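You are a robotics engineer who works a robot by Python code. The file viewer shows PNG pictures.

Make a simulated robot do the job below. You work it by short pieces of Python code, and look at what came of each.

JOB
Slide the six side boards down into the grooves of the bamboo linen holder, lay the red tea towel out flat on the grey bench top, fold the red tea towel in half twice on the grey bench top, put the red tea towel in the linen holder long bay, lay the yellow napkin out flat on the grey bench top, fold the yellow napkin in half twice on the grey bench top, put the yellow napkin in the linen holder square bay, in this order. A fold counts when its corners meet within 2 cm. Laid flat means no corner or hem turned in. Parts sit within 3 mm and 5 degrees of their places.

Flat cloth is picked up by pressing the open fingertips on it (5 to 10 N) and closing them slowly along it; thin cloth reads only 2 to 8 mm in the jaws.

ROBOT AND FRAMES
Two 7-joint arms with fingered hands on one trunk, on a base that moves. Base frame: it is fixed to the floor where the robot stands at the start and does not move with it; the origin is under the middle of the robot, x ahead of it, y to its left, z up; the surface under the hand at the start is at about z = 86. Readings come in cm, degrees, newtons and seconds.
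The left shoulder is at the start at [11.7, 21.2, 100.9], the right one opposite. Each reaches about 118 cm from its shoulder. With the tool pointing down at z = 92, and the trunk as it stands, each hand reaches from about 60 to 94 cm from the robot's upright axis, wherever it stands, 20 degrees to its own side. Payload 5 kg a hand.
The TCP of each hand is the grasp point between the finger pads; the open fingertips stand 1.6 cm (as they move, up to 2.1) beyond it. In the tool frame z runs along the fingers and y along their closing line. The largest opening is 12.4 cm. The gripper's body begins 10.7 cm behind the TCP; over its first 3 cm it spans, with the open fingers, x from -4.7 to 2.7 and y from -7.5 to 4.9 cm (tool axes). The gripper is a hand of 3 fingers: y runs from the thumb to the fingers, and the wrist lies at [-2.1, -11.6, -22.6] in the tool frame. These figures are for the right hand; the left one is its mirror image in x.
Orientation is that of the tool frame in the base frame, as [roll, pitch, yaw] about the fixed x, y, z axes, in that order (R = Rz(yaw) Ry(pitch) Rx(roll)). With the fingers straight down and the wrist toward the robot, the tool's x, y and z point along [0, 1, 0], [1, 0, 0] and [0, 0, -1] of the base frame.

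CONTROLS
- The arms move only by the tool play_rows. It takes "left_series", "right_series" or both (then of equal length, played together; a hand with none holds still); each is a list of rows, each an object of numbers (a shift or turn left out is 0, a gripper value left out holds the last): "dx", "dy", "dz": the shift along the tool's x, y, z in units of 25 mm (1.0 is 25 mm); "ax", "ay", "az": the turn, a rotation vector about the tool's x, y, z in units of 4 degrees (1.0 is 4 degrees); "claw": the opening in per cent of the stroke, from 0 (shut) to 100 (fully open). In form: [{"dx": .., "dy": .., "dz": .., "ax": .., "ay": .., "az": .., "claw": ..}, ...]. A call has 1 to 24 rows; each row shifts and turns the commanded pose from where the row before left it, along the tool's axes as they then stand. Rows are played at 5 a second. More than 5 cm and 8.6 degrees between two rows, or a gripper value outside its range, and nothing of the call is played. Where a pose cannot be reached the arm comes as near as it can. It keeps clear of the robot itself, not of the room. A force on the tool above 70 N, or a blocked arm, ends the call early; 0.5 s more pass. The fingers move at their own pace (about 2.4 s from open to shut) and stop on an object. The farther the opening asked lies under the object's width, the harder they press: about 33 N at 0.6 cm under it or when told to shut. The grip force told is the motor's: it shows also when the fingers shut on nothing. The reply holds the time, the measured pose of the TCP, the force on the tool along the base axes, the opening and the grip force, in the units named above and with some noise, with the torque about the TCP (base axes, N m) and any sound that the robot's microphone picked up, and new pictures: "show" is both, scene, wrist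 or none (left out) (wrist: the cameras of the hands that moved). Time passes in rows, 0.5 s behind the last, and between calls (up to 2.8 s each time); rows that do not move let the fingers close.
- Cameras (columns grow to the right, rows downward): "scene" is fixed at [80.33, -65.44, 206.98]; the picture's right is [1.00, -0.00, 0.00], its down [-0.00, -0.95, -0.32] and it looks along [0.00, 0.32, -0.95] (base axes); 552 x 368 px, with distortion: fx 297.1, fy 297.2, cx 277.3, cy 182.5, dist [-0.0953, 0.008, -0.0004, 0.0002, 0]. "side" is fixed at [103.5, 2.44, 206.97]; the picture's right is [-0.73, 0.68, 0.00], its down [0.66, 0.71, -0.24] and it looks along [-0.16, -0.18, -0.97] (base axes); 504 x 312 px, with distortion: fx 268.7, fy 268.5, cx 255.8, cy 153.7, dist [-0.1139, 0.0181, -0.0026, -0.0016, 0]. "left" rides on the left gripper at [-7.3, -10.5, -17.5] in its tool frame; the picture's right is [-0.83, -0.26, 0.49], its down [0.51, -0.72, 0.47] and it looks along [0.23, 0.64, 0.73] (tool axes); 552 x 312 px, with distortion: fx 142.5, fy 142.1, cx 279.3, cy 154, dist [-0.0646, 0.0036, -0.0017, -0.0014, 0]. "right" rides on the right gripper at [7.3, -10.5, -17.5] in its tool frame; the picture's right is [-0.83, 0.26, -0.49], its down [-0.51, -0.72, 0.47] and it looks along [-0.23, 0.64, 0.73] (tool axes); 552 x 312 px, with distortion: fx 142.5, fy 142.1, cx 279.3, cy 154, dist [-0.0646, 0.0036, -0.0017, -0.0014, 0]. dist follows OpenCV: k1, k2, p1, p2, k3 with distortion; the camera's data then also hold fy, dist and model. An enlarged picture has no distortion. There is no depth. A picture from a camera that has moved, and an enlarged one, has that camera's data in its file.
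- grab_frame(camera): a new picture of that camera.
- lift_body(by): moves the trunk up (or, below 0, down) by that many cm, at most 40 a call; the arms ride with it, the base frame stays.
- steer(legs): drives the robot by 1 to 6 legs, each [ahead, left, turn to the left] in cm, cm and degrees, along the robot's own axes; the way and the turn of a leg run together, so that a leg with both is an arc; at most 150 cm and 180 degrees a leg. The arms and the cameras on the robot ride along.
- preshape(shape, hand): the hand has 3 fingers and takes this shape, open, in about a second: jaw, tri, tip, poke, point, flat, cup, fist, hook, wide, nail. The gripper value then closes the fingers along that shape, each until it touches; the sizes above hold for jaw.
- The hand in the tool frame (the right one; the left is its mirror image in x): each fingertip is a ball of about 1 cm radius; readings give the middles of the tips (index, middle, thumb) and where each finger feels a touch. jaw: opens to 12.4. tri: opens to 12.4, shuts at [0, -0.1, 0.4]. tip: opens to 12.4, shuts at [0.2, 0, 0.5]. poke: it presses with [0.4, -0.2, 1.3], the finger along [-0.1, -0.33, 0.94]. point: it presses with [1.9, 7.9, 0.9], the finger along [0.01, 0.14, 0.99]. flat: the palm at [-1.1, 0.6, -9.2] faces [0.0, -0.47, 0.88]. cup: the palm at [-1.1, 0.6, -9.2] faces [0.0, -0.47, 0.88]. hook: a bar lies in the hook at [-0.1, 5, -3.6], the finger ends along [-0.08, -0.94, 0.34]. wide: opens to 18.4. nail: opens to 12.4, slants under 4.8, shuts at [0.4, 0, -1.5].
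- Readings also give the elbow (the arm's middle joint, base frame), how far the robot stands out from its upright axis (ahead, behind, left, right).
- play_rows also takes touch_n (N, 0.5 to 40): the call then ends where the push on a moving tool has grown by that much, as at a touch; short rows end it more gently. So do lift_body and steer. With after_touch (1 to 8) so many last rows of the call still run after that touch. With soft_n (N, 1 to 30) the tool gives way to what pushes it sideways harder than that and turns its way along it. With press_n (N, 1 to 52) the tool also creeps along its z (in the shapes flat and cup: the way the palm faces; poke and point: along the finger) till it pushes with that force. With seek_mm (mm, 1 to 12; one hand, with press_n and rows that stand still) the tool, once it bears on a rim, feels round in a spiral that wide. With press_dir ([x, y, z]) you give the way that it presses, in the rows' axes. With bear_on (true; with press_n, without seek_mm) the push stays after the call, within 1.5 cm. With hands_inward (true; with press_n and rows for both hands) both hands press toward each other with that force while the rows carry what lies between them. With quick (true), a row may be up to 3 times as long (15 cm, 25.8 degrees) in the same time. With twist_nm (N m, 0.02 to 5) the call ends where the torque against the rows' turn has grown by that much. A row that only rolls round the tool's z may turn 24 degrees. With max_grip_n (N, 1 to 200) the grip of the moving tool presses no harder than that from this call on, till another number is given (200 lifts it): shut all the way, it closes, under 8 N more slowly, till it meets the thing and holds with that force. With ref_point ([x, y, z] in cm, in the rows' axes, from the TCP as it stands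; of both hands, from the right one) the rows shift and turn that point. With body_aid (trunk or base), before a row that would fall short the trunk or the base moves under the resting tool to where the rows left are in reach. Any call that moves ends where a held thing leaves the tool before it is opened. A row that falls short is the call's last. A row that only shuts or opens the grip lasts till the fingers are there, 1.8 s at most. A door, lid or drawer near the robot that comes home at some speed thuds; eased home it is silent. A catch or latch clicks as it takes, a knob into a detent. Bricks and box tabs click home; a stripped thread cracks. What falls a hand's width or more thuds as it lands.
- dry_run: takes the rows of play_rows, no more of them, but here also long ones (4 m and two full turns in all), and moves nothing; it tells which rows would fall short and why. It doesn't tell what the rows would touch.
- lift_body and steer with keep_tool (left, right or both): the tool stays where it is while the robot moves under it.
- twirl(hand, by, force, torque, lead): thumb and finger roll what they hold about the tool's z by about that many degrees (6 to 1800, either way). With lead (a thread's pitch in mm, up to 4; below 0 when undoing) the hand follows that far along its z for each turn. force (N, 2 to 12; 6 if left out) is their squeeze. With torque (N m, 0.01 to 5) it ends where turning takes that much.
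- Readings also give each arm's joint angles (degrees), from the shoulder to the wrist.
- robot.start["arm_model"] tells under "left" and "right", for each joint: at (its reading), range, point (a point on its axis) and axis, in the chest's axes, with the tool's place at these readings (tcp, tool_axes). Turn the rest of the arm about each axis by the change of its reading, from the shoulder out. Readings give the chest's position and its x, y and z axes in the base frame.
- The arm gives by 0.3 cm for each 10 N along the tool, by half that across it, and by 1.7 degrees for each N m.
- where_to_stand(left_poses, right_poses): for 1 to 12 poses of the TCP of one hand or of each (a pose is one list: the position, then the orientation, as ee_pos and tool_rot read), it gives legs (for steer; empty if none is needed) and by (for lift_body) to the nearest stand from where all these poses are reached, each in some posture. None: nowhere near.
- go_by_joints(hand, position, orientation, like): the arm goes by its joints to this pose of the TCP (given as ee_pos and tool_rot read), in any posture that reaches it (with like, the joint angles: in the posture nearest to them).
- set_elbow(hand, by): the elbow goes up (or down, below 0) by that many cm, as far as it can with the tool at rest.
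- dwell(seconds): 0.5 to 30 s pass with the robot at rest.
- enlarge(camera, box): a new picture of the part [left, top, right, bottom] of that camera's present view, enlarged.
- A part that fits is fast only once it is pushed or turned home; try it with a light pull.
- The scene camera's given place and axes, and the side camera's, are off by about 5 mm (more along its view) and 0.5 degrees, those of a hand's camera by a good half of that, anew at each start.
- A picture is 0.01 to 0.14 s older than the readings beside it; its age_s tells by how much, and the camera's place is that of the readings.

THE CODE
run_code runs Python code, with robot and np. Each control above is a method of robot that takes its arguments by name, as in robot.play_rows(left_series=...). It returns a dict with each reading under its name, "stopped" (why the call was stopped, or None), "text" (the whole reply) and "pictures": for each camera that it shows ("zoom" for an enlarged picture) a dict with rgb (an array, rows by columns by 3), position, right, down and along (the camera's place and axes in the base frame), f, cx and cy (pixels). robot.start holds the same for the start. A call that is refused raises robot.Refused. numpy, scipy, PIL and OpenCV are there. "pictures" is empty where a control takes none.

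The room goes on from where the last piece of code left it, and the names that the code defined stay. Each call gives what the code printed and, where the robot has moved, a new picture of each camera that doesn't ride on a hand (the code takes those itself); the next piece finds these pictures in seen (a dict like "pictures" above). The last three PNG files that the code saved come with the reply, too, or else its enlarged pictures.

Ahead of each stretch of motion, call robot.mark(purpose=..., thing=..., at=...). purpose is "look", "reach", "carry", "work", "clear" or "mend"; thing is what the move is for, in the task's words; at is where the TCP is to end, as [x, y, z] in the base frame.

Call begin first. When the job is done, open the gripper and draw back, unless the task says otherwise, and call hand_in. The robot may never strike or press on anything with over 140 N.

Request:
begin()

```text
The code runs in /workdir/runs/start0.
time_s: 0.0
left_ee_pos: [83.33, 11.37, 117.43]
left_tool_rot: [-180.0, 0.0, 89.9]
left_force: [-0.5, 0.0, 0.8]
left_torque: [-0.01, 0.0, 0.02]
left_grip_width: 12.37
left_finger_force: 0.1
left_shape: jaw
left_fingertips: [[-0.95, 7.04, 0.37], [1.64, 7.25, 0.44], [-0.03, -7.24, 0.26]]
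left_joint angles: [134.5, 24.2, -43.7, 86.3, 55.0, -115.2, 41.7]
left_elbow: [56.08, 38.58, 106.83]
right_ee_pos: [62.14, -58.28, 113.79]
right_tool_rot: [180.0, 0.0, 90.0]
right_force: [-0.2, 0.6, -0.1]
right_torque: [-0.03, 0.0, -0.01]
right_grip_width: 12.35
right_finger_force: 0.0
right_shape: jaw
right_fingertips: [[0.91, 7.1, 0.46], [-1.6, 7.17, 0.42], [-0.05, -7.23, 0.16]]
right_joint angles: [46.3, 102.2, 27.5, 98.5, 99.8, -84.8, 14.0]
right_elbow: [13.45, -67.71, 112.9]
trunk travel left (down, up): [-20.0, 36.3]
robot x, y, heading: [0.27, -0.04, -0.0]
stands out: [93.0, 30.4, 48.1, 75.5]
chest position: [10.2, 0.09, 102.13]
chest axes: [[0.766, 0.0, -0.6429], [0.0, 1.0, 0.0], [0.6429, 0.0, 0.766]]
at 0 s; pictures: scene, side
```

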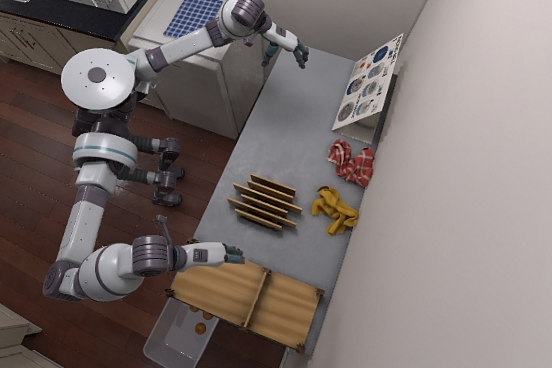

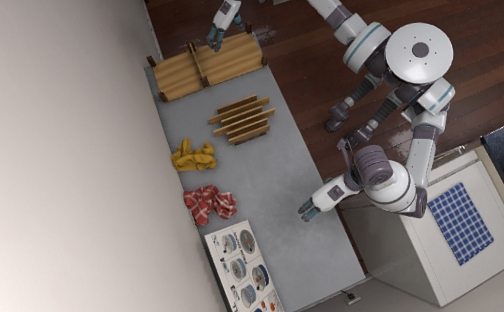

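```python
print(robot.start.keys())
print(robot.start['text'])
print(robot.start['arm_model'])
for k,v in robot.start['pictures'].items():
    print(k,{a:(b if a!='rgb' else b.shape) for a,b in v.items()})
r=robot.enlarge(camera='scene',box=[150,225,340,365])
print(r['text']); print({a:(b if a!='rgb' else b.shape) for a,b in r['pictures']['zoom'].items()})
r=robot.enlarge(camera='scene',box=[215,160,315,245])
r=robot.enlarge(camera='scene',box=[320,25,420,145])
```

```text
dict_keys(['stopped', 'text', 'time_s', 'left_ee_pos', 'left_tool_rot', 'left_force', 'left_torque', 'left_grip_width', 'left_finger_force', 'left_shape', 'left_fingertips', 'left_joint angles', 'left_elbow', 'right_ee_pos', 'right_tool_rot', 'right_force', 'right_torque', 'right_grip_width', 'right_finger_force', 'right_shape', 'right_fingertips', 'right_joint angles', 'right_elbow', 'trunk travel left (down, up)', 'robot x, y, heading', 'stands out', 'chest position', 'chest axes', 'pictures', 'arm_model'])
time_s: 0.0
left_ee_pos: [83.33, 11.37, 117.43]
left_tool_rot: [-180.0, 0.0, 89.9]
left_force: [-0.5, 0.0, 0.8]
left_torque: [-0.01, 0.0, 0.02]
left_grip_width: 12.37
left_finger_force: 0.1
left_shape: jaw
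left_fingertips: [[-0.95, 7.04, 0.37], [1.64, 7.25, 0.44], [-0.03, -7.24, 0.26]]
left_joint angles: [134.5, 24.2, -43.7, 86.3, 55.0, -115.2, 41.7]
left_elbow: [56.08, 38.58, 106.83]
right_ee_pos: [62.14, -58.28, 113.79]
right_tool_rot: [180.0, 0.0, 90.0]
right_force: [-0.2, 0.6, -0.1]
right_torque: [-0.03, 0.0, -0.01]
right_grip_width: 12.35
right_finger_force: 0.0
right_shape: jaw
right_fingertips: [[0.91, 7.1, 0.46], [-1.6, 7.17, 0.42], [-0.05, -7.23, 0.16]]
right_joint angles: [46.3, 102.2, 27.5, 98.5, 99.8, -84.8, 14.0]
right_elbow: [13.45, -67.71, 112.9]
trunk travel left (down, up): [-20.0, 36.3]
robot x, y, heading: [0.27, -0.04, -0.0]
stands out: [93.0, 30.4, 48.1, 75.5]
chest position: [10.2, 0.09, 102.13]
chest axes: [[0.766, 0.0, -0.6429], [0.0, 1.0, 0.0], [0.6429, 0.0, 0.766]]
{'left': {'at': [134.46, 24.19, -43.65, 86.31, 55.0, -115.17, 41.7], 'range': [[-66.0, 170.0], [-23.0, 147.0], [-147.0, 147.0], [2.0, 144.0], [-164.0, 164.0], [-115.0, 115.0], [-172.0, 172.0]], 'point': [[2.0, 12.79, 0.0], [2.0, 21.17, 0.0], [11.34, 27.05, 9.17], [32.05, 38.51, 33.13], [30.75, 31.62, 45.91], [22.87, 13.54, 68.56], [28.23, 13.54, 67.32]], 'axis': [[0.0, -1.0, 0.0], [-0.7004, 0.0, 0.7137], [-0.6511, -0.4097, -0.639], [0.6951, -0.66, -0.285], [0.2624, 0.602, -0.7541], [-0.1496, -0.7467, -0.6482], [-0.9744, 0.0, 0.2249]], 'slides': [False, False, False, False, False, False, False], 'tcp': [46.23, 11.4, 58.73], 'tool_axes': [[0.0, 1.0, 0.0], [0.766, 0.0, 0.6428], [0.6428, 0.0, -0.766]]}, 'right': {'at': [46.31, 102.15, 27.46, 98.52, 99.77, -84.76, 14.03], 'range': [[-66.0, 170.0], [-23.0, 147.0], [-147.0, 147.0], [2.0, 144.0], [-164.0, 164.0], [-115.0, 115.0], [-172.0, 172.0]], 'point': [[2.0, -12.8, 0.0], [2.0, -21.17, 0.0], [-0.19, -35.2, 2.09], [-4.25, -67.59, 10.38], [-0.31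, -67.61, 24.42], [8.89, -60.38, 52.07], [14.25, -60.38, 50.83]], 'axis': [[0.0, -1.0, 0.0], [-0.6907, 0.0, -0.7231], [-0.1523, -0.9776, 0.1454], [-0.9458, 0.1868, 0.2657], [0.3064, 0.2409, 0.9209], [0.054, -0.9703, 0.2358], [0.9744, -0.0004, -0.2249]], 'slides': [False, False, False, False, False, False, False], 'tcp': [32.25, -58.25, 42.24], 'tool_axes': [[0.0005, 1.0, 0.0004], [0.766, -0.0006, 0.6428], [0.6428, -0.0001, -0.766]]}}
scene {'position': array([ 80.33, -65.44, 206.98]), 'right': array([ 1.    , -0.0039,  0.    ]), 'down': array([-0.0037, -0.9481, -0.3181]), 'along': array([ 0.0012,  0.3181, -0.9481]), 'f': 297.1, 'cx': 277.3, 'cy': 182.5, 'fy': 297.2, 'dist': array([-0.0953,  0.008 , -0.0004,  0.0002,  0.    ]), 'model': 'radial', 'age_s': 0.071, 'rgb': (368, 552, 3)}
right {'position': array([ 51.51, -50.89, 131.42]), 'right': array([ 0.2616, -0.8303,  0.4919]), 'down': array([-0.7223, -0.5065, -0.4708]), 'along': array([ 0.6401, -0.2322, -0.7323]), 'f': 142.5, 'cx': 279.3, 'cy': 154.0, 'fy': 142.1, 'dist': array([-0.0646,  0.0036, -0.0017, -0.0014,  0.    ]), 'model': 'radial', 'age_s': 0.031, 'rgb': (312, 552, 3)}
left {'position': array([ 72.95,   4.02, 135.06]), 'right': array([-0.2618, -0.8296, -0.4932]), 'down': array([-0.7206,  0.508 , -0.4719]), 'along': array([ 0.642 ,  0.2319, -0.7308]), 'f': 142.5, 'cx': 279.3, 'cy': 154.0, 'fy': 142.1, 'dist': array([-0.0646,  0.0036, -0.0017, -0.0014,  0.    ]), 'model': 'radial', 'age_s': 0.021, 'rgb': (312, 552, 3)}
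side {'position': array([103.5 ,   2.44, 206.97]), 'right': array([-0.731 ,  0.6823,  0.    ]), 'down': array([ 0.6623,  0.7096, -0.2406]), 'along': array([-0.1642, -0.1759, -0.9706]), 'f': 268.7, 'cx': 255.8, 'cy': 153.7, 'fy': 268.5, 'dist': array([-0.1139,  0.0181, -0.0026, -0.0016,  0.    ]), 'model': 'radial', 'age_s': 0.048, 'rgb': (312, 504, 3)}
2.46 times; it has an f, cx and cy of its own
{'position': array([ 80.33, -65.44, 206.98]), 'right': array([ 1.    , -0.0039,  0.    ]), 'down': array([-0.0037, -0.9481, -0.3181]), 'along': array([ 0.0012,  0.3181, -0.9481]), 'f': 731.8, 'cx': 361.7, 'cy': -105.0, 'age_s': 0.071, 'rgb': (372, 552, 3)}
at 0 s; pictures: 002_zoom.png, 003_zoom.png, 004_zoom.png
```

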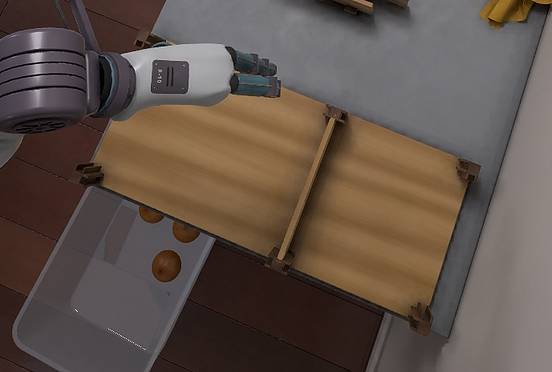

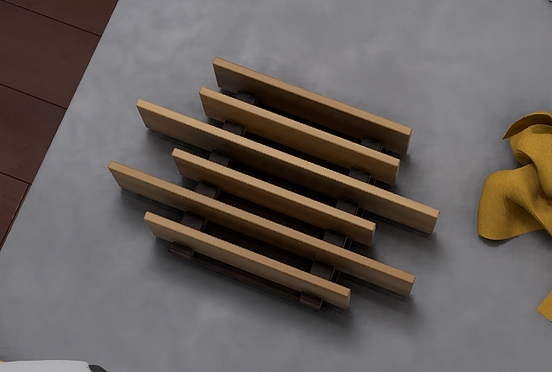

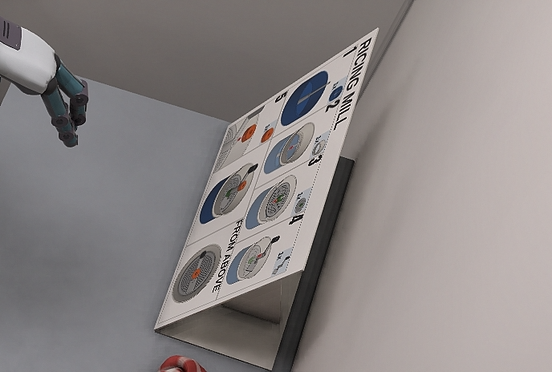

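```python
from PIL import Image
import cv2
Z={}
Z['side_holder']=robot.enlarge(camera='side',box=[135,15,285,115])['pictures']['zoom']
Z['side_rack']=robot.enlarge(camera='side',box=[200,85,290,150])['pictures']['zoom']
Z['side_cloth']=robot.enlarge(camera='side',box=[150,125,290,235])['pictures']['zoom']
```

```text
at 0 s; pictures: 005_zoom.png, 006_zoom.png, 007_zoom.png
```

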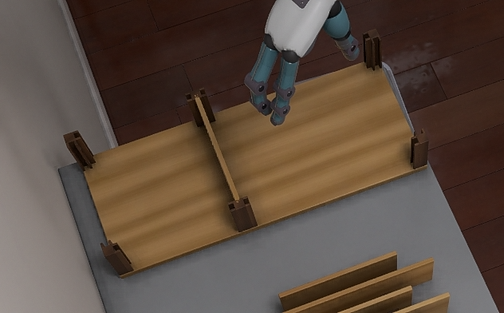

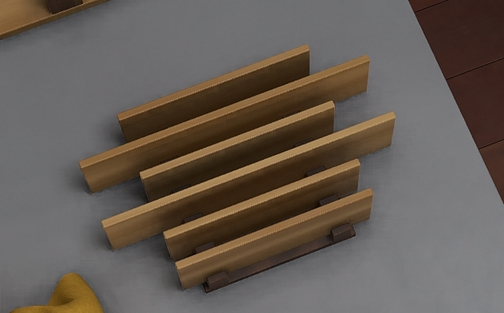

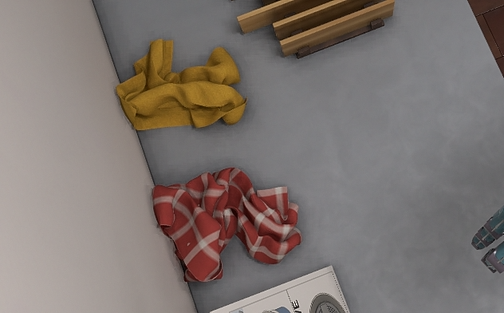

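```python
def save(p,name,s=2):
    im=p['rgb'] if isinstance(p,dict) else p
    im=cv2.resize(im,None,fx=s,fy=s,interpolation=cv2.INTER_CUBIC)
    Image.fromarray(im).save(name+'.png')
save(robot.start['pictures']['right'],'r0')
save(robot.start['pictures']['left'],'l0')
save(robot.start['pictures']['scene'],'s0')
```

```text
at 0 s; pictures: r0.png, l0.png, s0.png
```

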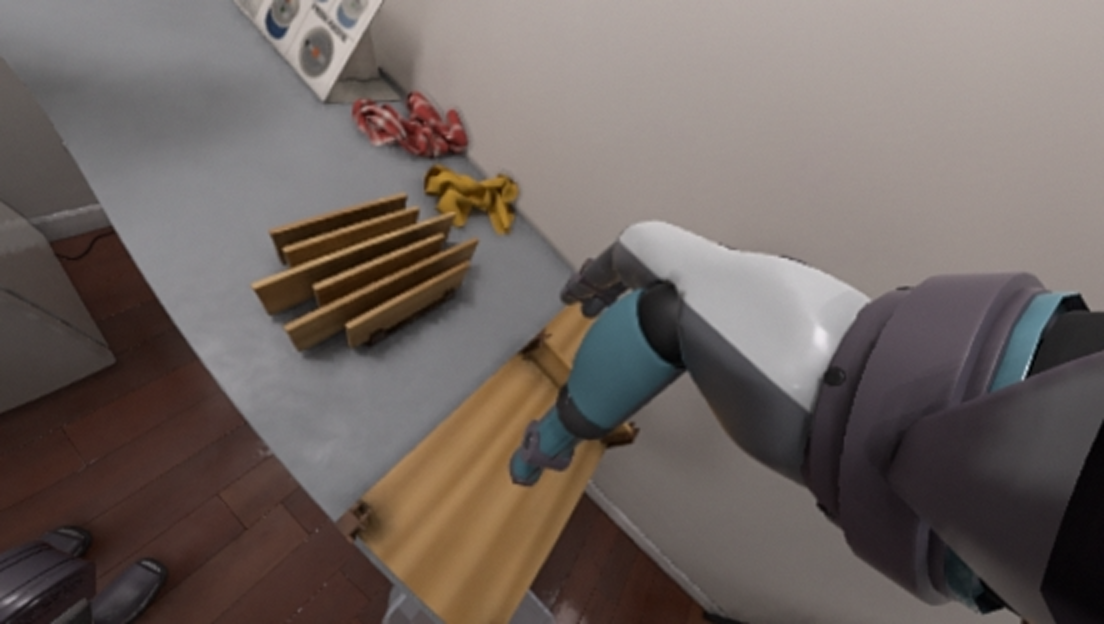

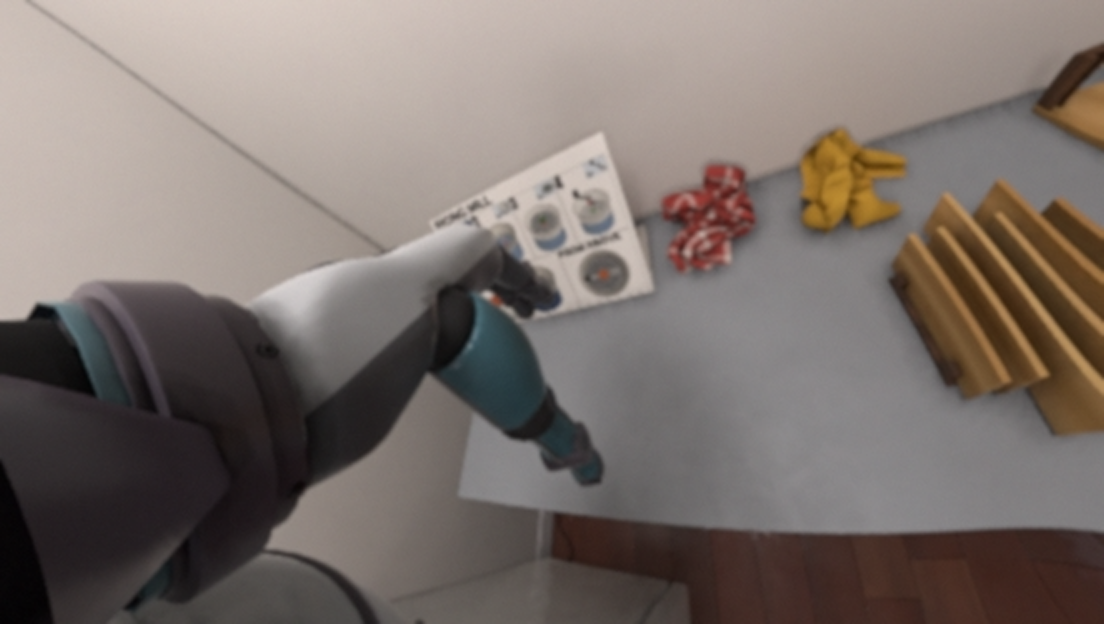

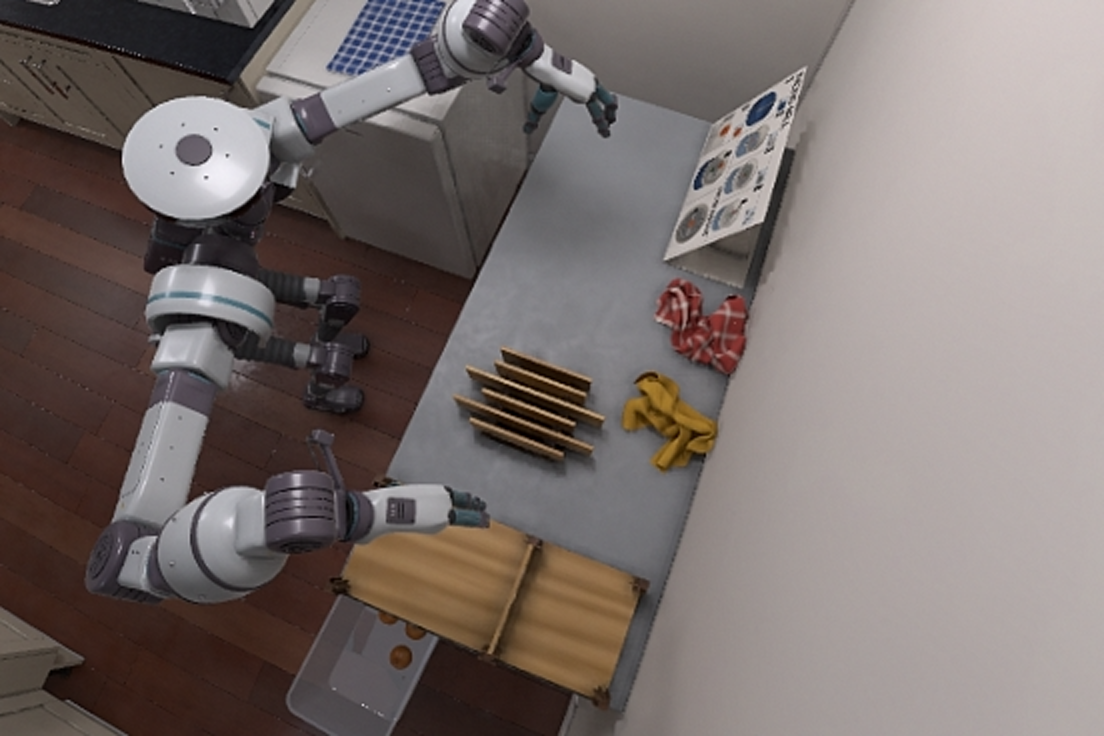

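```python
import os, glob, pickle
from scipy.spatial.transform import Rotation as Rot
from scipy.optimize import least_squares
np.set_printoptions(precision=2,suppress=True,linewidth=160)
def camR(p): return np.array([p['right'],p['down'],p['along']],float)
def proj(p,X):
    X=np.atleast_2d(np.array(X,float))
    c=(X-p['position'])@camR(p).T
    x=c[:,0]/c[:,2]; y=c[:,1]/c[:,2]
    if 'dist' in p and p['dist'] is not None:
        k1,k2,p1,p2,k3=p['dist']; r2=x*x+y*y
        k=1+k1*r2+k2*r2*r2+k3*r2**3
        x,y=x*k+2*p1*x*y+p2*(r2+2*x*x), y*k+p1*(r2+2*y*y)+2*p2*x*y
    return np.c_[p['f']*x+p['cx'],p.get('fy',p['f'])*y+p['cy']]
def ray(p,uv):
    x=(uv[0]-p['cx'])/p['f']; y=(uv[1]-p['cy'])/p.get('fy',p['f'])
    if 'dist' in p and p['dist'] is not None:
        k1,k2,p1,p2,k3=p['dist']; xd,yd=x,y
        for i in range(60):
            r2=x*x+y*y; k=1+k1*r2+k2*r2*r2+k3*r2**3
            x,y=(xd-2*p1*x*y-p2*(r2+2*x*x))/k,(yd-p1*(r2+2*y*y)-2*p2*x*y)/k
    d=np.array([x,y,1])@camR(p)
    return d/np.linalg.norm(d)
def onz(p,uv,z):
    d=ray(p,uv); return p['position']+d*(z-p['position'][2])/d[2]
def tri(obs):
    A=np.zeros((3,3));b=np.zeros(3)
    for p,uv in obs:
        d=ray(p,uv); M=np.eye(3)-np.outer(d,d); A+=M; b+=M@p['position']
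    X=np.linalg.solve(A,b)
    return X,[float(np.linalg.norm(np.cross(X-p['position'],ray(p,uv)))) for p,uv in obs]
def zoom(cam,box): 
    return robot.enlarge(camera=cam,box=[float(b) for b in box])['pictures']['zoom']
def mosaic(cam,box,s=6):
    # stitched, undistorted enlargement
    base=robot.start['pictures'][cam]; H,W=base['rgb'].shape[:2]
    tw,th=W/s,H/s
    nx=max(1,int(np.ceil((box[2]-box[0]-tw)/(tw*.85)))+1); ny=max(1,int(np.ceil((box[3]-box[1]-th)/(th*.85)))+1)
    xs=np.linspace(box[0],max(box[0],box[2]-tw),nx); ys=np.linspace(box[1],max(box[1],box[3]-th),ny)
    tiles=[zoom(cam,[round(x),round(y),min(W,round(x+tw)),min(H,round(y+th))]) for y in ys for x in xs]
    F=base['f']*s
    ext=np.array([[(0-t['cx'])/t['f'],(0-t['cy'])/t['f'],(t['rgb'].shape[1]-1-t['cx'])/t['f'],(t['rgb'].shape[0]-1-t['cy'])/t['f']] for t in tiles])
    x0,y0,x1,y1=ext[:,0].min(),ext[:,1].min(),ext[:,2].max(),ext[:,3].max()
    w,h=int((x1-x0)*F),int((y1-y0)*F)
    acc=np.zeros((h,w,3),np.float32); wt=np.zeros((h,w),np.float32)
    cx,cy=-x0*F,-y0*F
    for t in tiles:
        k=F/t['f']; M=np.array([[k,0,cx-k*t['cx']],[0,k,cy-k*t['cy']]])
        hh,ww=t['rgb'].shape[:2]
        m=np.minimum.outer(np.minimum(np.arange(hh),hh-1-np.arange(hh)),np.minimum(np.arange(ww),ww-1-np.arange(ww))).astype(np.float32)
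        m=cv2.warpAffine(m,M,(w,h)); 
        acc+=cv2.warpAffine(t['rgb'].astype(np.float32),M,(w,h),flags=cv2.INTER_CUBIC)*m[...,None]; wt+=m
    out={k:tiles[0][k] for k in ('position','right','down','along')}
    out.update(f=F,cx=cx,cy=cy,rgb=np.clip(acc/np.maximum(wt,1e-6)[...,None],0,255).astype(np.uint8),cam=cam)
    return out
M1=mosaic('scene',[160,160,380,362]); M2=mosaic('side',[135,15,300,230])
print(M1['rgb'].shape,M2['rgb'].shape)
save(M1,'m1',1); save(M2,'m2',1)
print(os.listdir('.'))
```

```text
(1277, 1415, 3) (1348, 1054, 3)
['now.json', '.link', 's0.png', 'm2.png', '.new', '.mark', '.shown', 'm1.png', 'l0.png', 'printed.txt', 'pics', 'r0.png']
at 0 s; pictures: m1.png, m2.png
```

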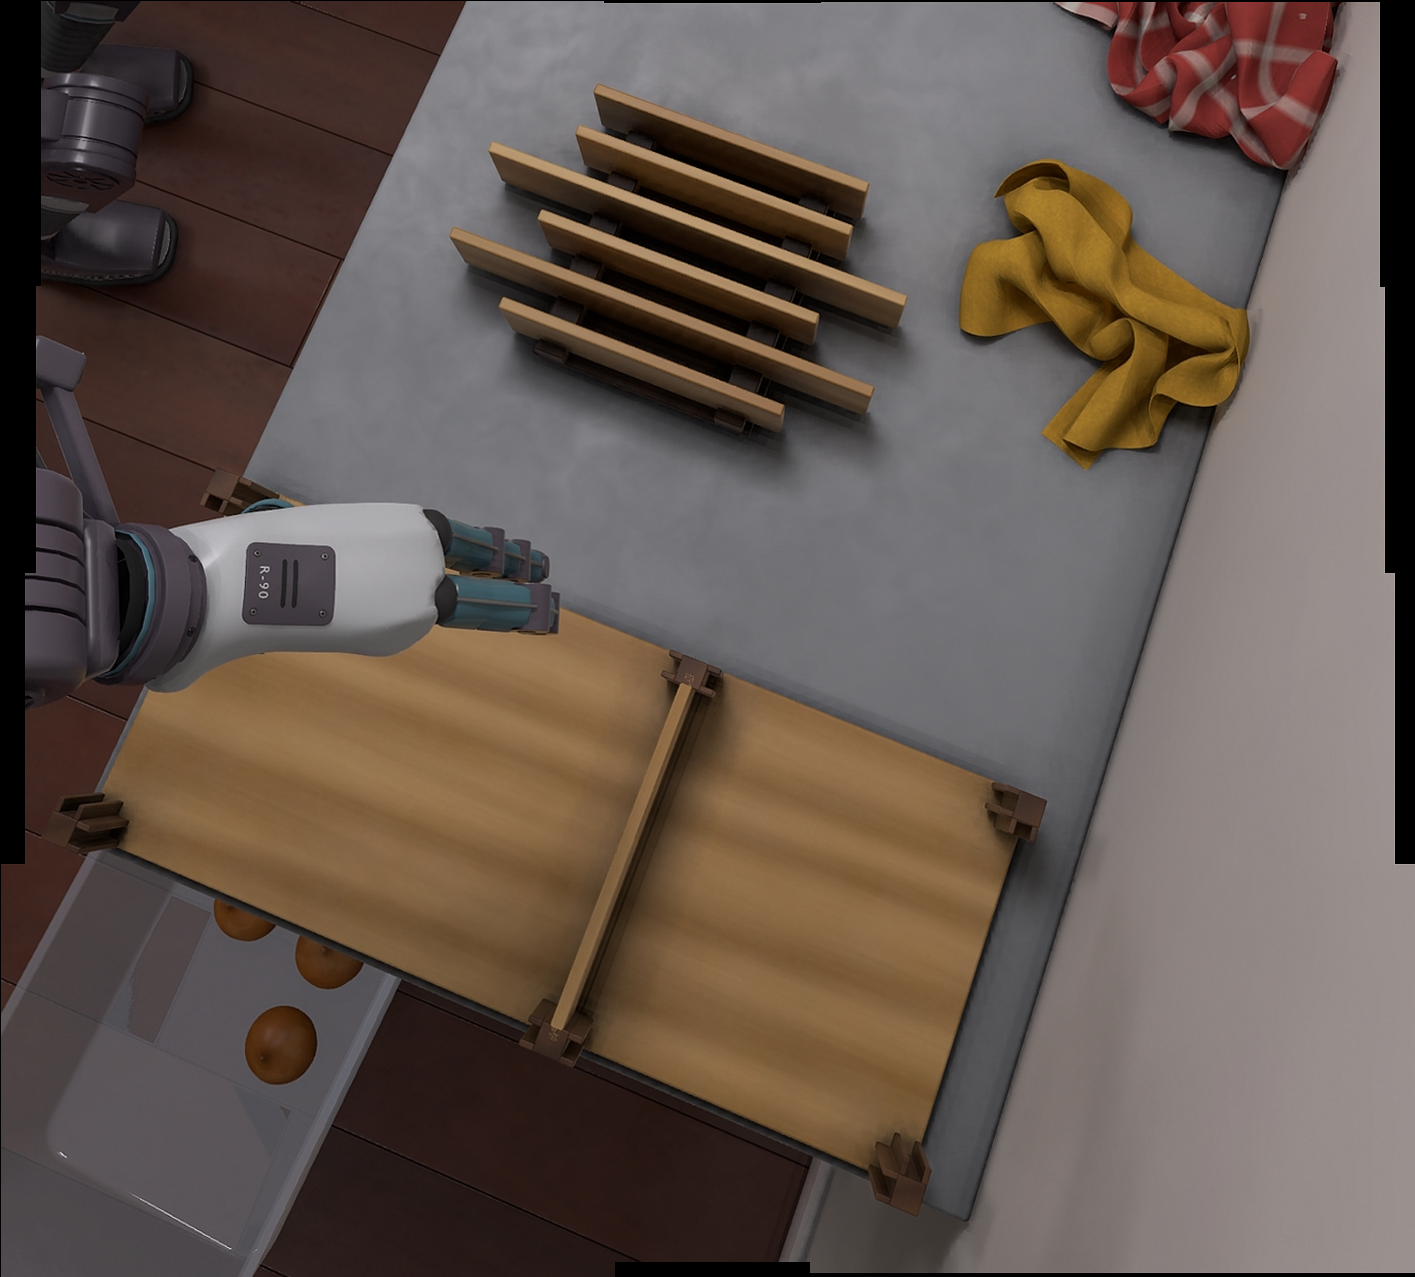

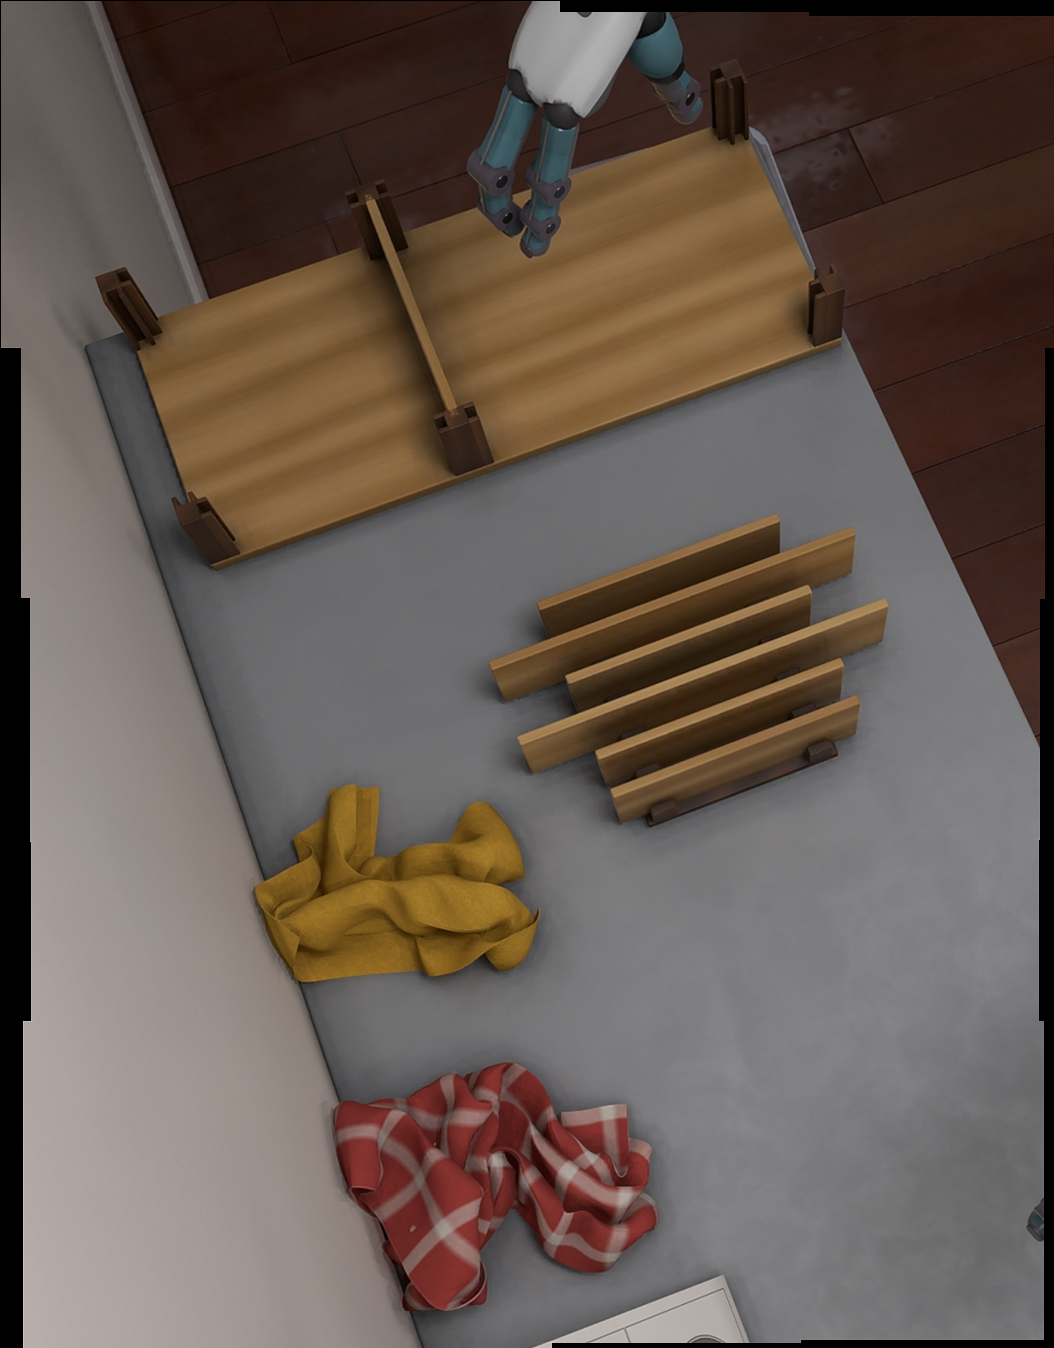

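```python
def crop(p,c,r=60,s=5,grid=20,gain=1.0):
    x0,y0=int(c[0]-r),int(c[1]-r)
    im=cv2.warpAffine(p['rgb'],np.array([[s,0,-x0*s],[0,s,-y0*s]],float),(2*r*s,2*r*s),flags=cv2.INTER_CUBIC)
    if gain!=1: im=(255*(im/255.)**(1/gain)).astype(np.uint8)
    if grid:
        for g in range((x0//grid+1)*grid,x0+2*r,grid):
            cv2.line(im,((g-x0)*s,0),((g-x0)*s,8),(0,255,255),1); cv2.putText(im,str(g),((g-x0)*s-12,20),0,.35,(0,255,255),1)
        for g in range((y0//grid+1)*grid,y0+2*r,grid):
            cv2.line(im,(0,(g-y0)*s),(8,(g-y0)*s),(0,255,255),1); cv2.putText(im,str(g),(10,(g-y0)*s+4),0,.35,(0,255,255),1)
    return im
def sheet(ims,nc,name):
    while len(ims)%nc: ims.append(np.zeros_like(ims[0]))
    Image.fromarray(np.vstack([np.hstack(ims[i:i+nc]) for i in range(0,len(ims),nc)])).save(name+'.png')
sheet([crop(M1,c,50,5,gain=1.6) for c in [(235,495),(692,678),(1015,812),(88,822),(555,1030),(900,1172)]],3,'p1')
sheet([crop(M2,c,50,5,gain=1.6) for c in [(825,305),(462,435),(205,528),(730,100),(375,218),(128,308)]],3,'p2')
pairs={'b1n':((503,302),(777,518)),'b1f':((783,408),(538,606)),'b2n':((453,231),(854,531)),'b2f':((873,390),(489,665)),
'b3n':((541,214),(810,589)),'b3f':((817,317),(567,679)),'b4n':((492,146),(886,602)),'b4f':((906,298),(518,740)),
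'b5n':((579,129),(841,662)),'b5f':((851,229),(597,755)),'b6n':((597,88),(858,699)),'b6f':((868,186),(612,792)),
'bench':((968,1219),(86,347))}
for k,(a,b) in pairs.items():
    print(k,*tri([(M1,a),(M2,b)]))
```

```text
b1n [ 64.3  -38.46  93.22] [0.44656940508013315, 0.4465694050801311]
b1f [ 82.53 -45.48  93.23] [0.4501281136512336, 0.4501281136512165]
b2n [ 60.77 -33.64  93.24] [0.4105153655241188, 0.41051536552411405]
b2f [ 88.34 -44.35  93.3 ] [0.4691296431876589, 0.46912964318762235]
b3n [ 66.53 -32.47  93.19] [0.39812884781913127, 0.39812884781914054]
b3f [ 84.81 -39.54  93.27] [0.4567371776037349, 0.45673717760369126]
b4n [ 63.08 -27.74  93.29] [0.39234819110771185, 0.392348191107703]
b4f [ 90.64 -38.34  93.43] [0.4718050986410355, 0.4718050986410065]
b5n [ 68.9  -26.55  93.28] [0.40767499434229965, 0.4076749943423107]
b5f [ 87.13 -33.57  93.16] [0.43729808332245607, 0.4372980833224729]
b6n [ 70.01 -23.57  93.21] [0.3808382399090975, 0.38083823990910254]
b6f [ 88.28 -30.64  93.33] [0.398448524592921, 0.3984485245928905]
bench [ 93.47 -93.04  84.73] [0.5514945523978575, 0.5514945523978394]
at 0 s; pictures: p1.png, p2.png
```

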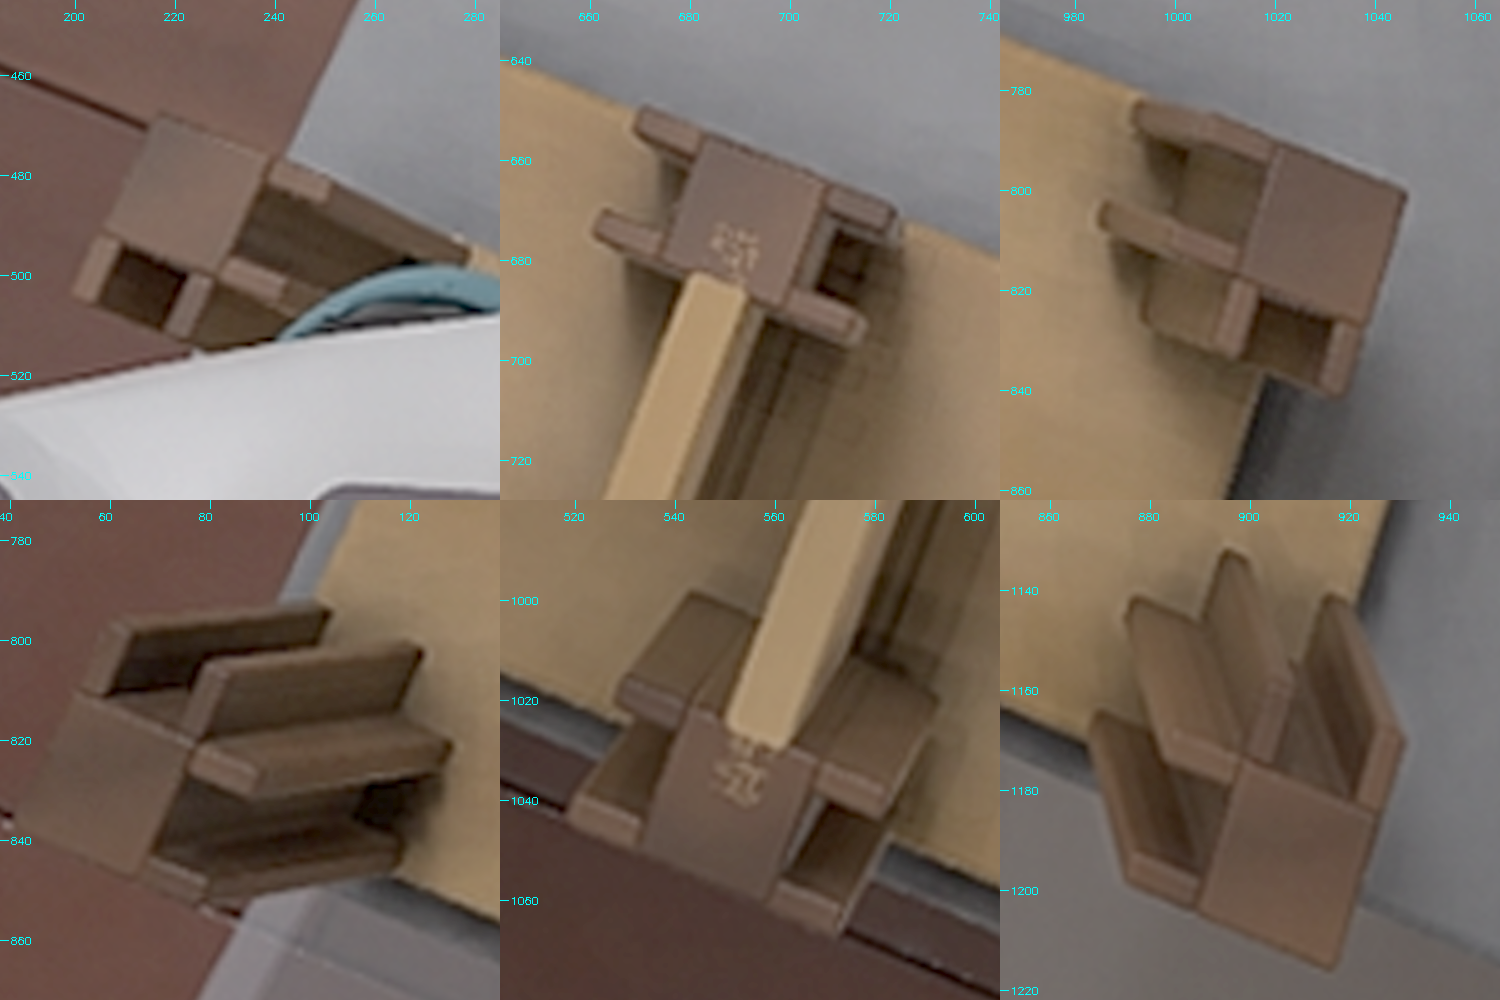

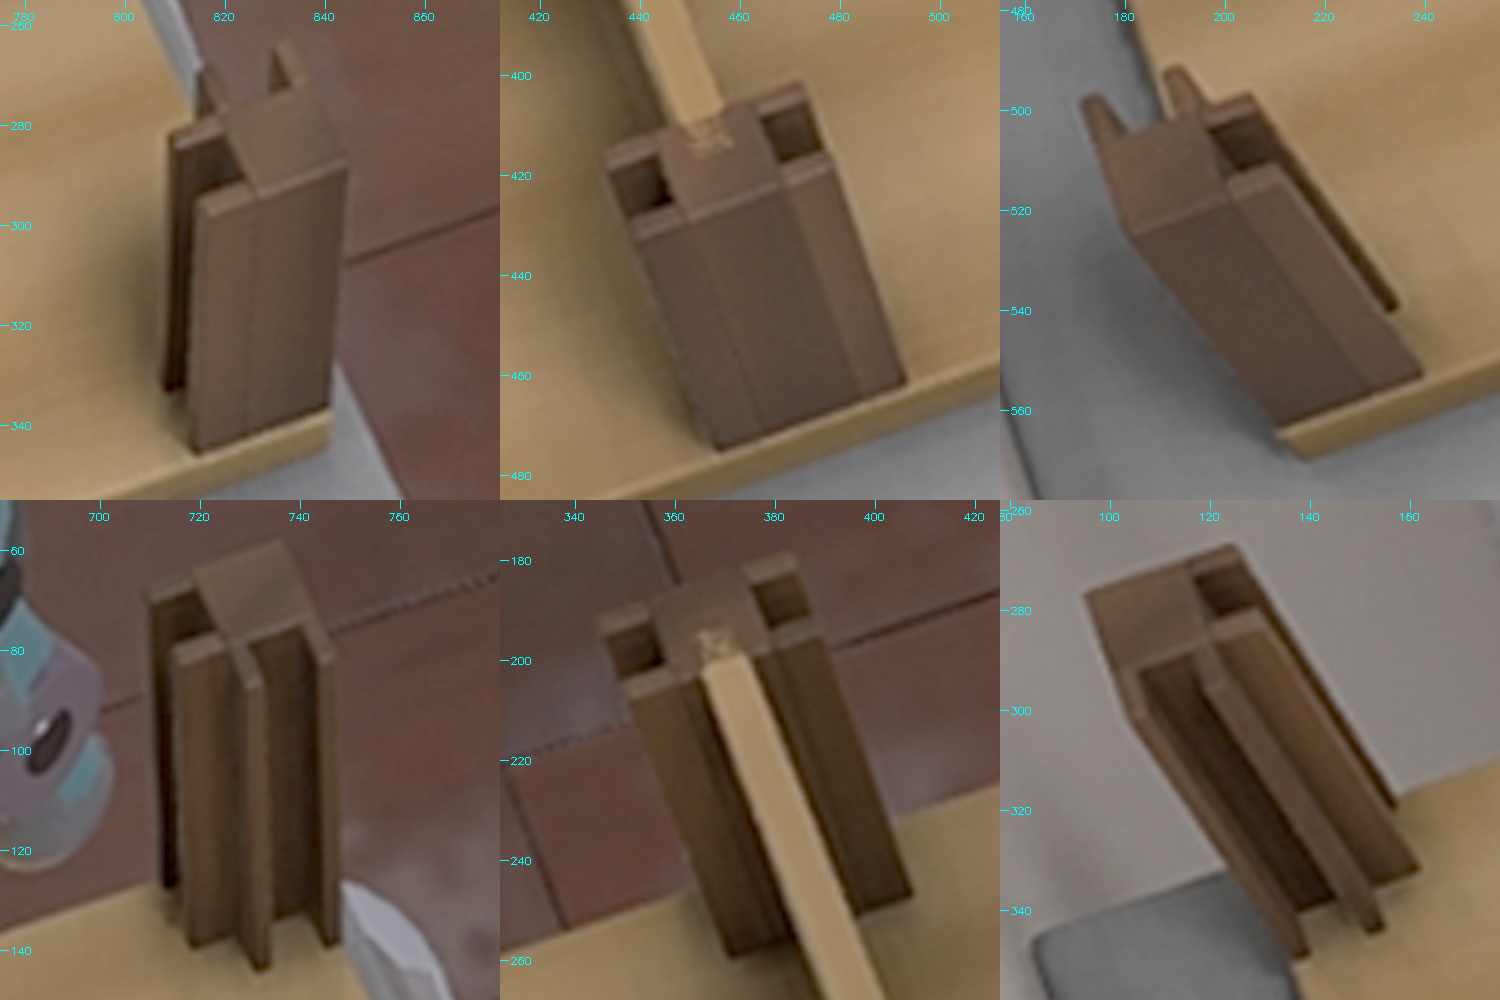

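```python
M3=mosaic('right',[110,80,330,300],5); M4=mosaic('left',[430,15,552,230],5)
print(M3['rgb'].shape,M4['rgb'].shape)
save(M3,'m3',1); save(M4,'m4',1)
```

```text
(1338, 1398, 3) (1607, 1127, 3)
at 0 s; pictures: m3.png, m4.png
```

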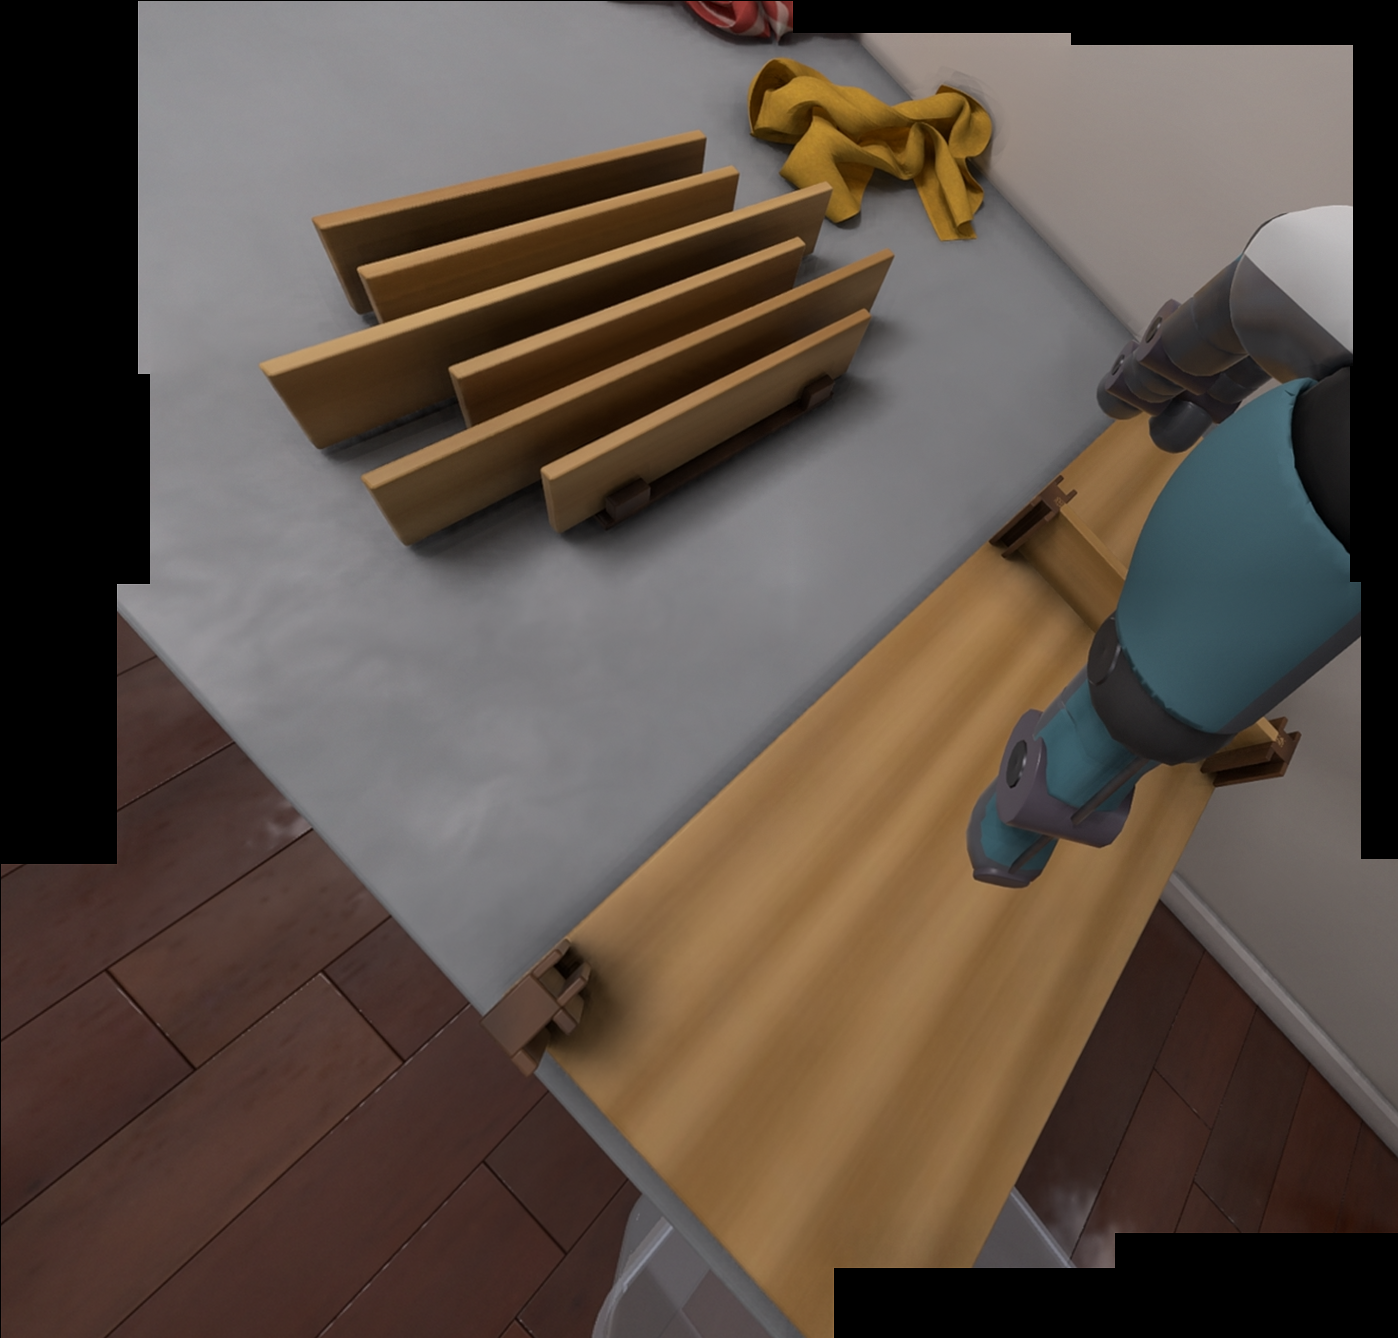

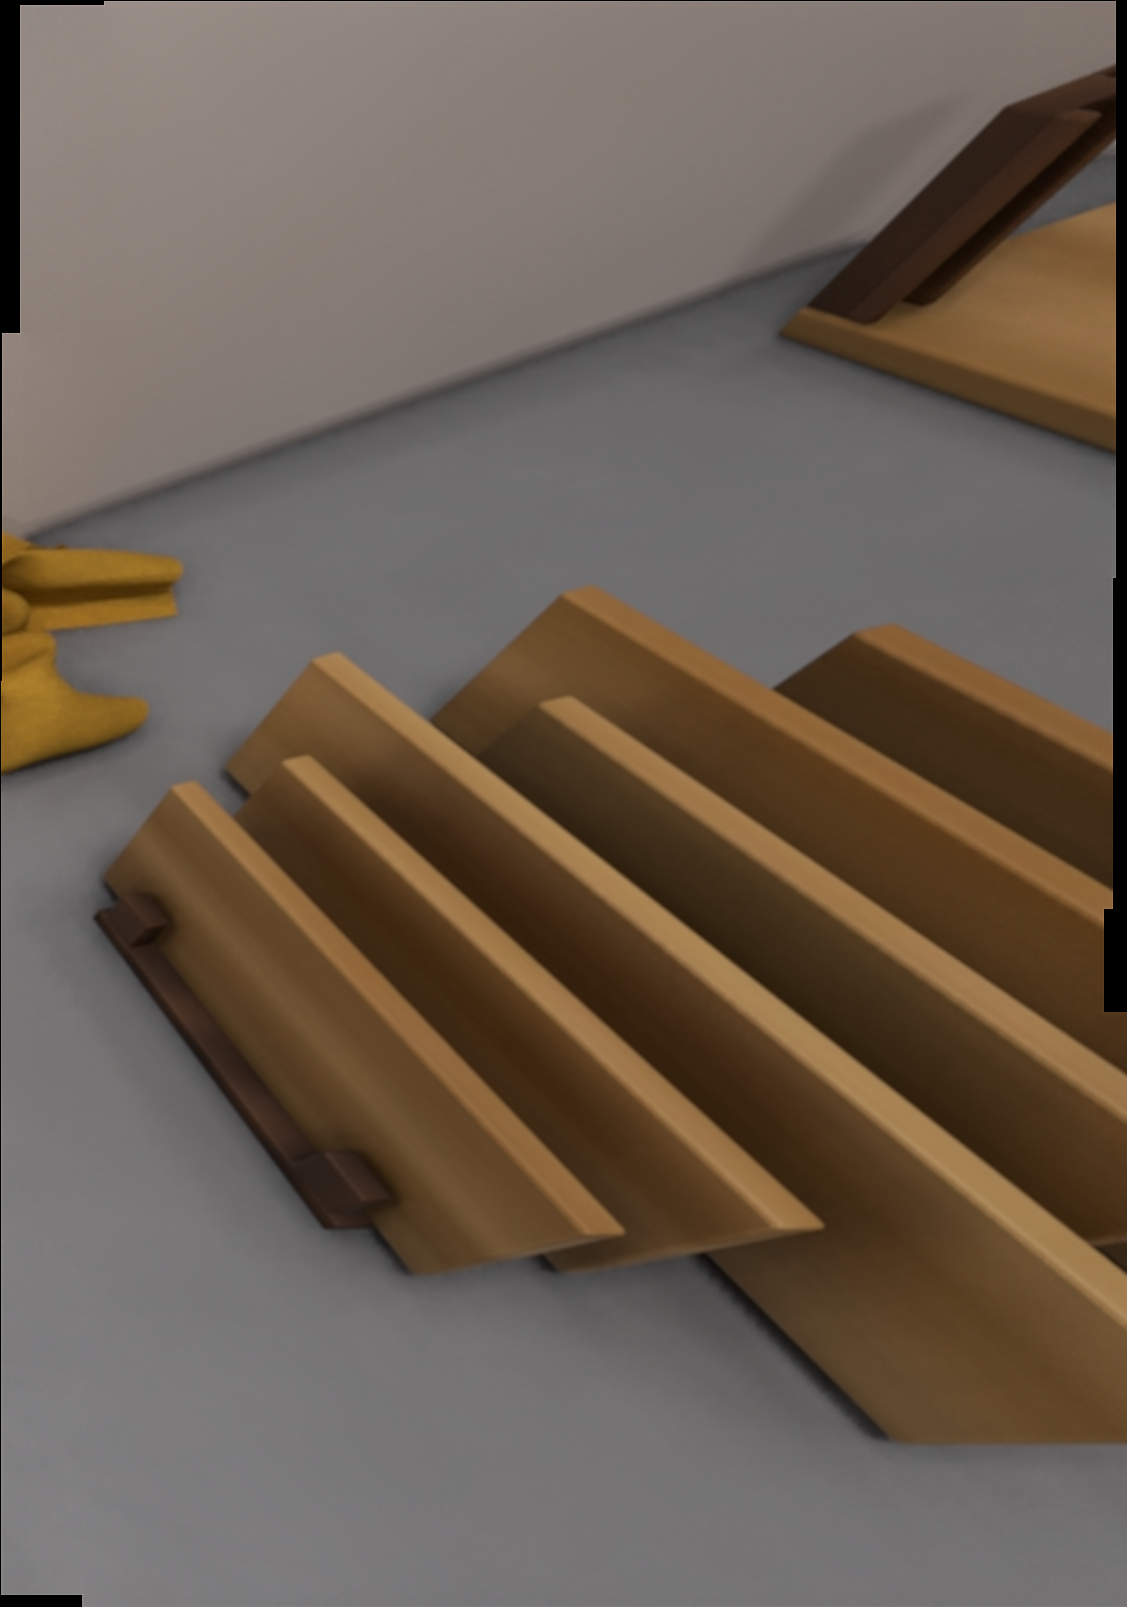

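```python
order=['b1n','b2n','b3n','b4n','b5n','b6n','b1f','b2f','b3f','b4f','b5f','b6f']
P3=dict(zip(order,[(548,473),(368,481),(455,371),(266,369),(364,272),(317,221),(867,313),(890,253),(801,240),(828,186),(735,169),(703,134)]))
def cropm(p,c,r=16,s=8,gain=1.3):
    im=crop(p,c,r,s,10,gain); x0,y0=int(c[0]-r),int(c[1]-r)
    cv2.circle(im,(int((c[0]-x0)*s),int((c[1]-y0)*s)),2,(255,0,0),-1); return im
sheet([cropm(M1,pairs[k][0]) for k in order]+[cropm(M2,pairs[k][1]) for k in order]+[cropm(M3,P3[k]) for k in order],6,'e1')
sheet([crop(M3,(545,1005),80,4,gain=1.6),crop(M3,(1040,515),80,4,gain=1.6),crop(M3,(1260,750),80,4,gain=1.6),crop(M4,(850,300),80,4,gain=1.6)],2,'e2')
```

```text
at 0 s; pictures: e1.png, e2.png
```

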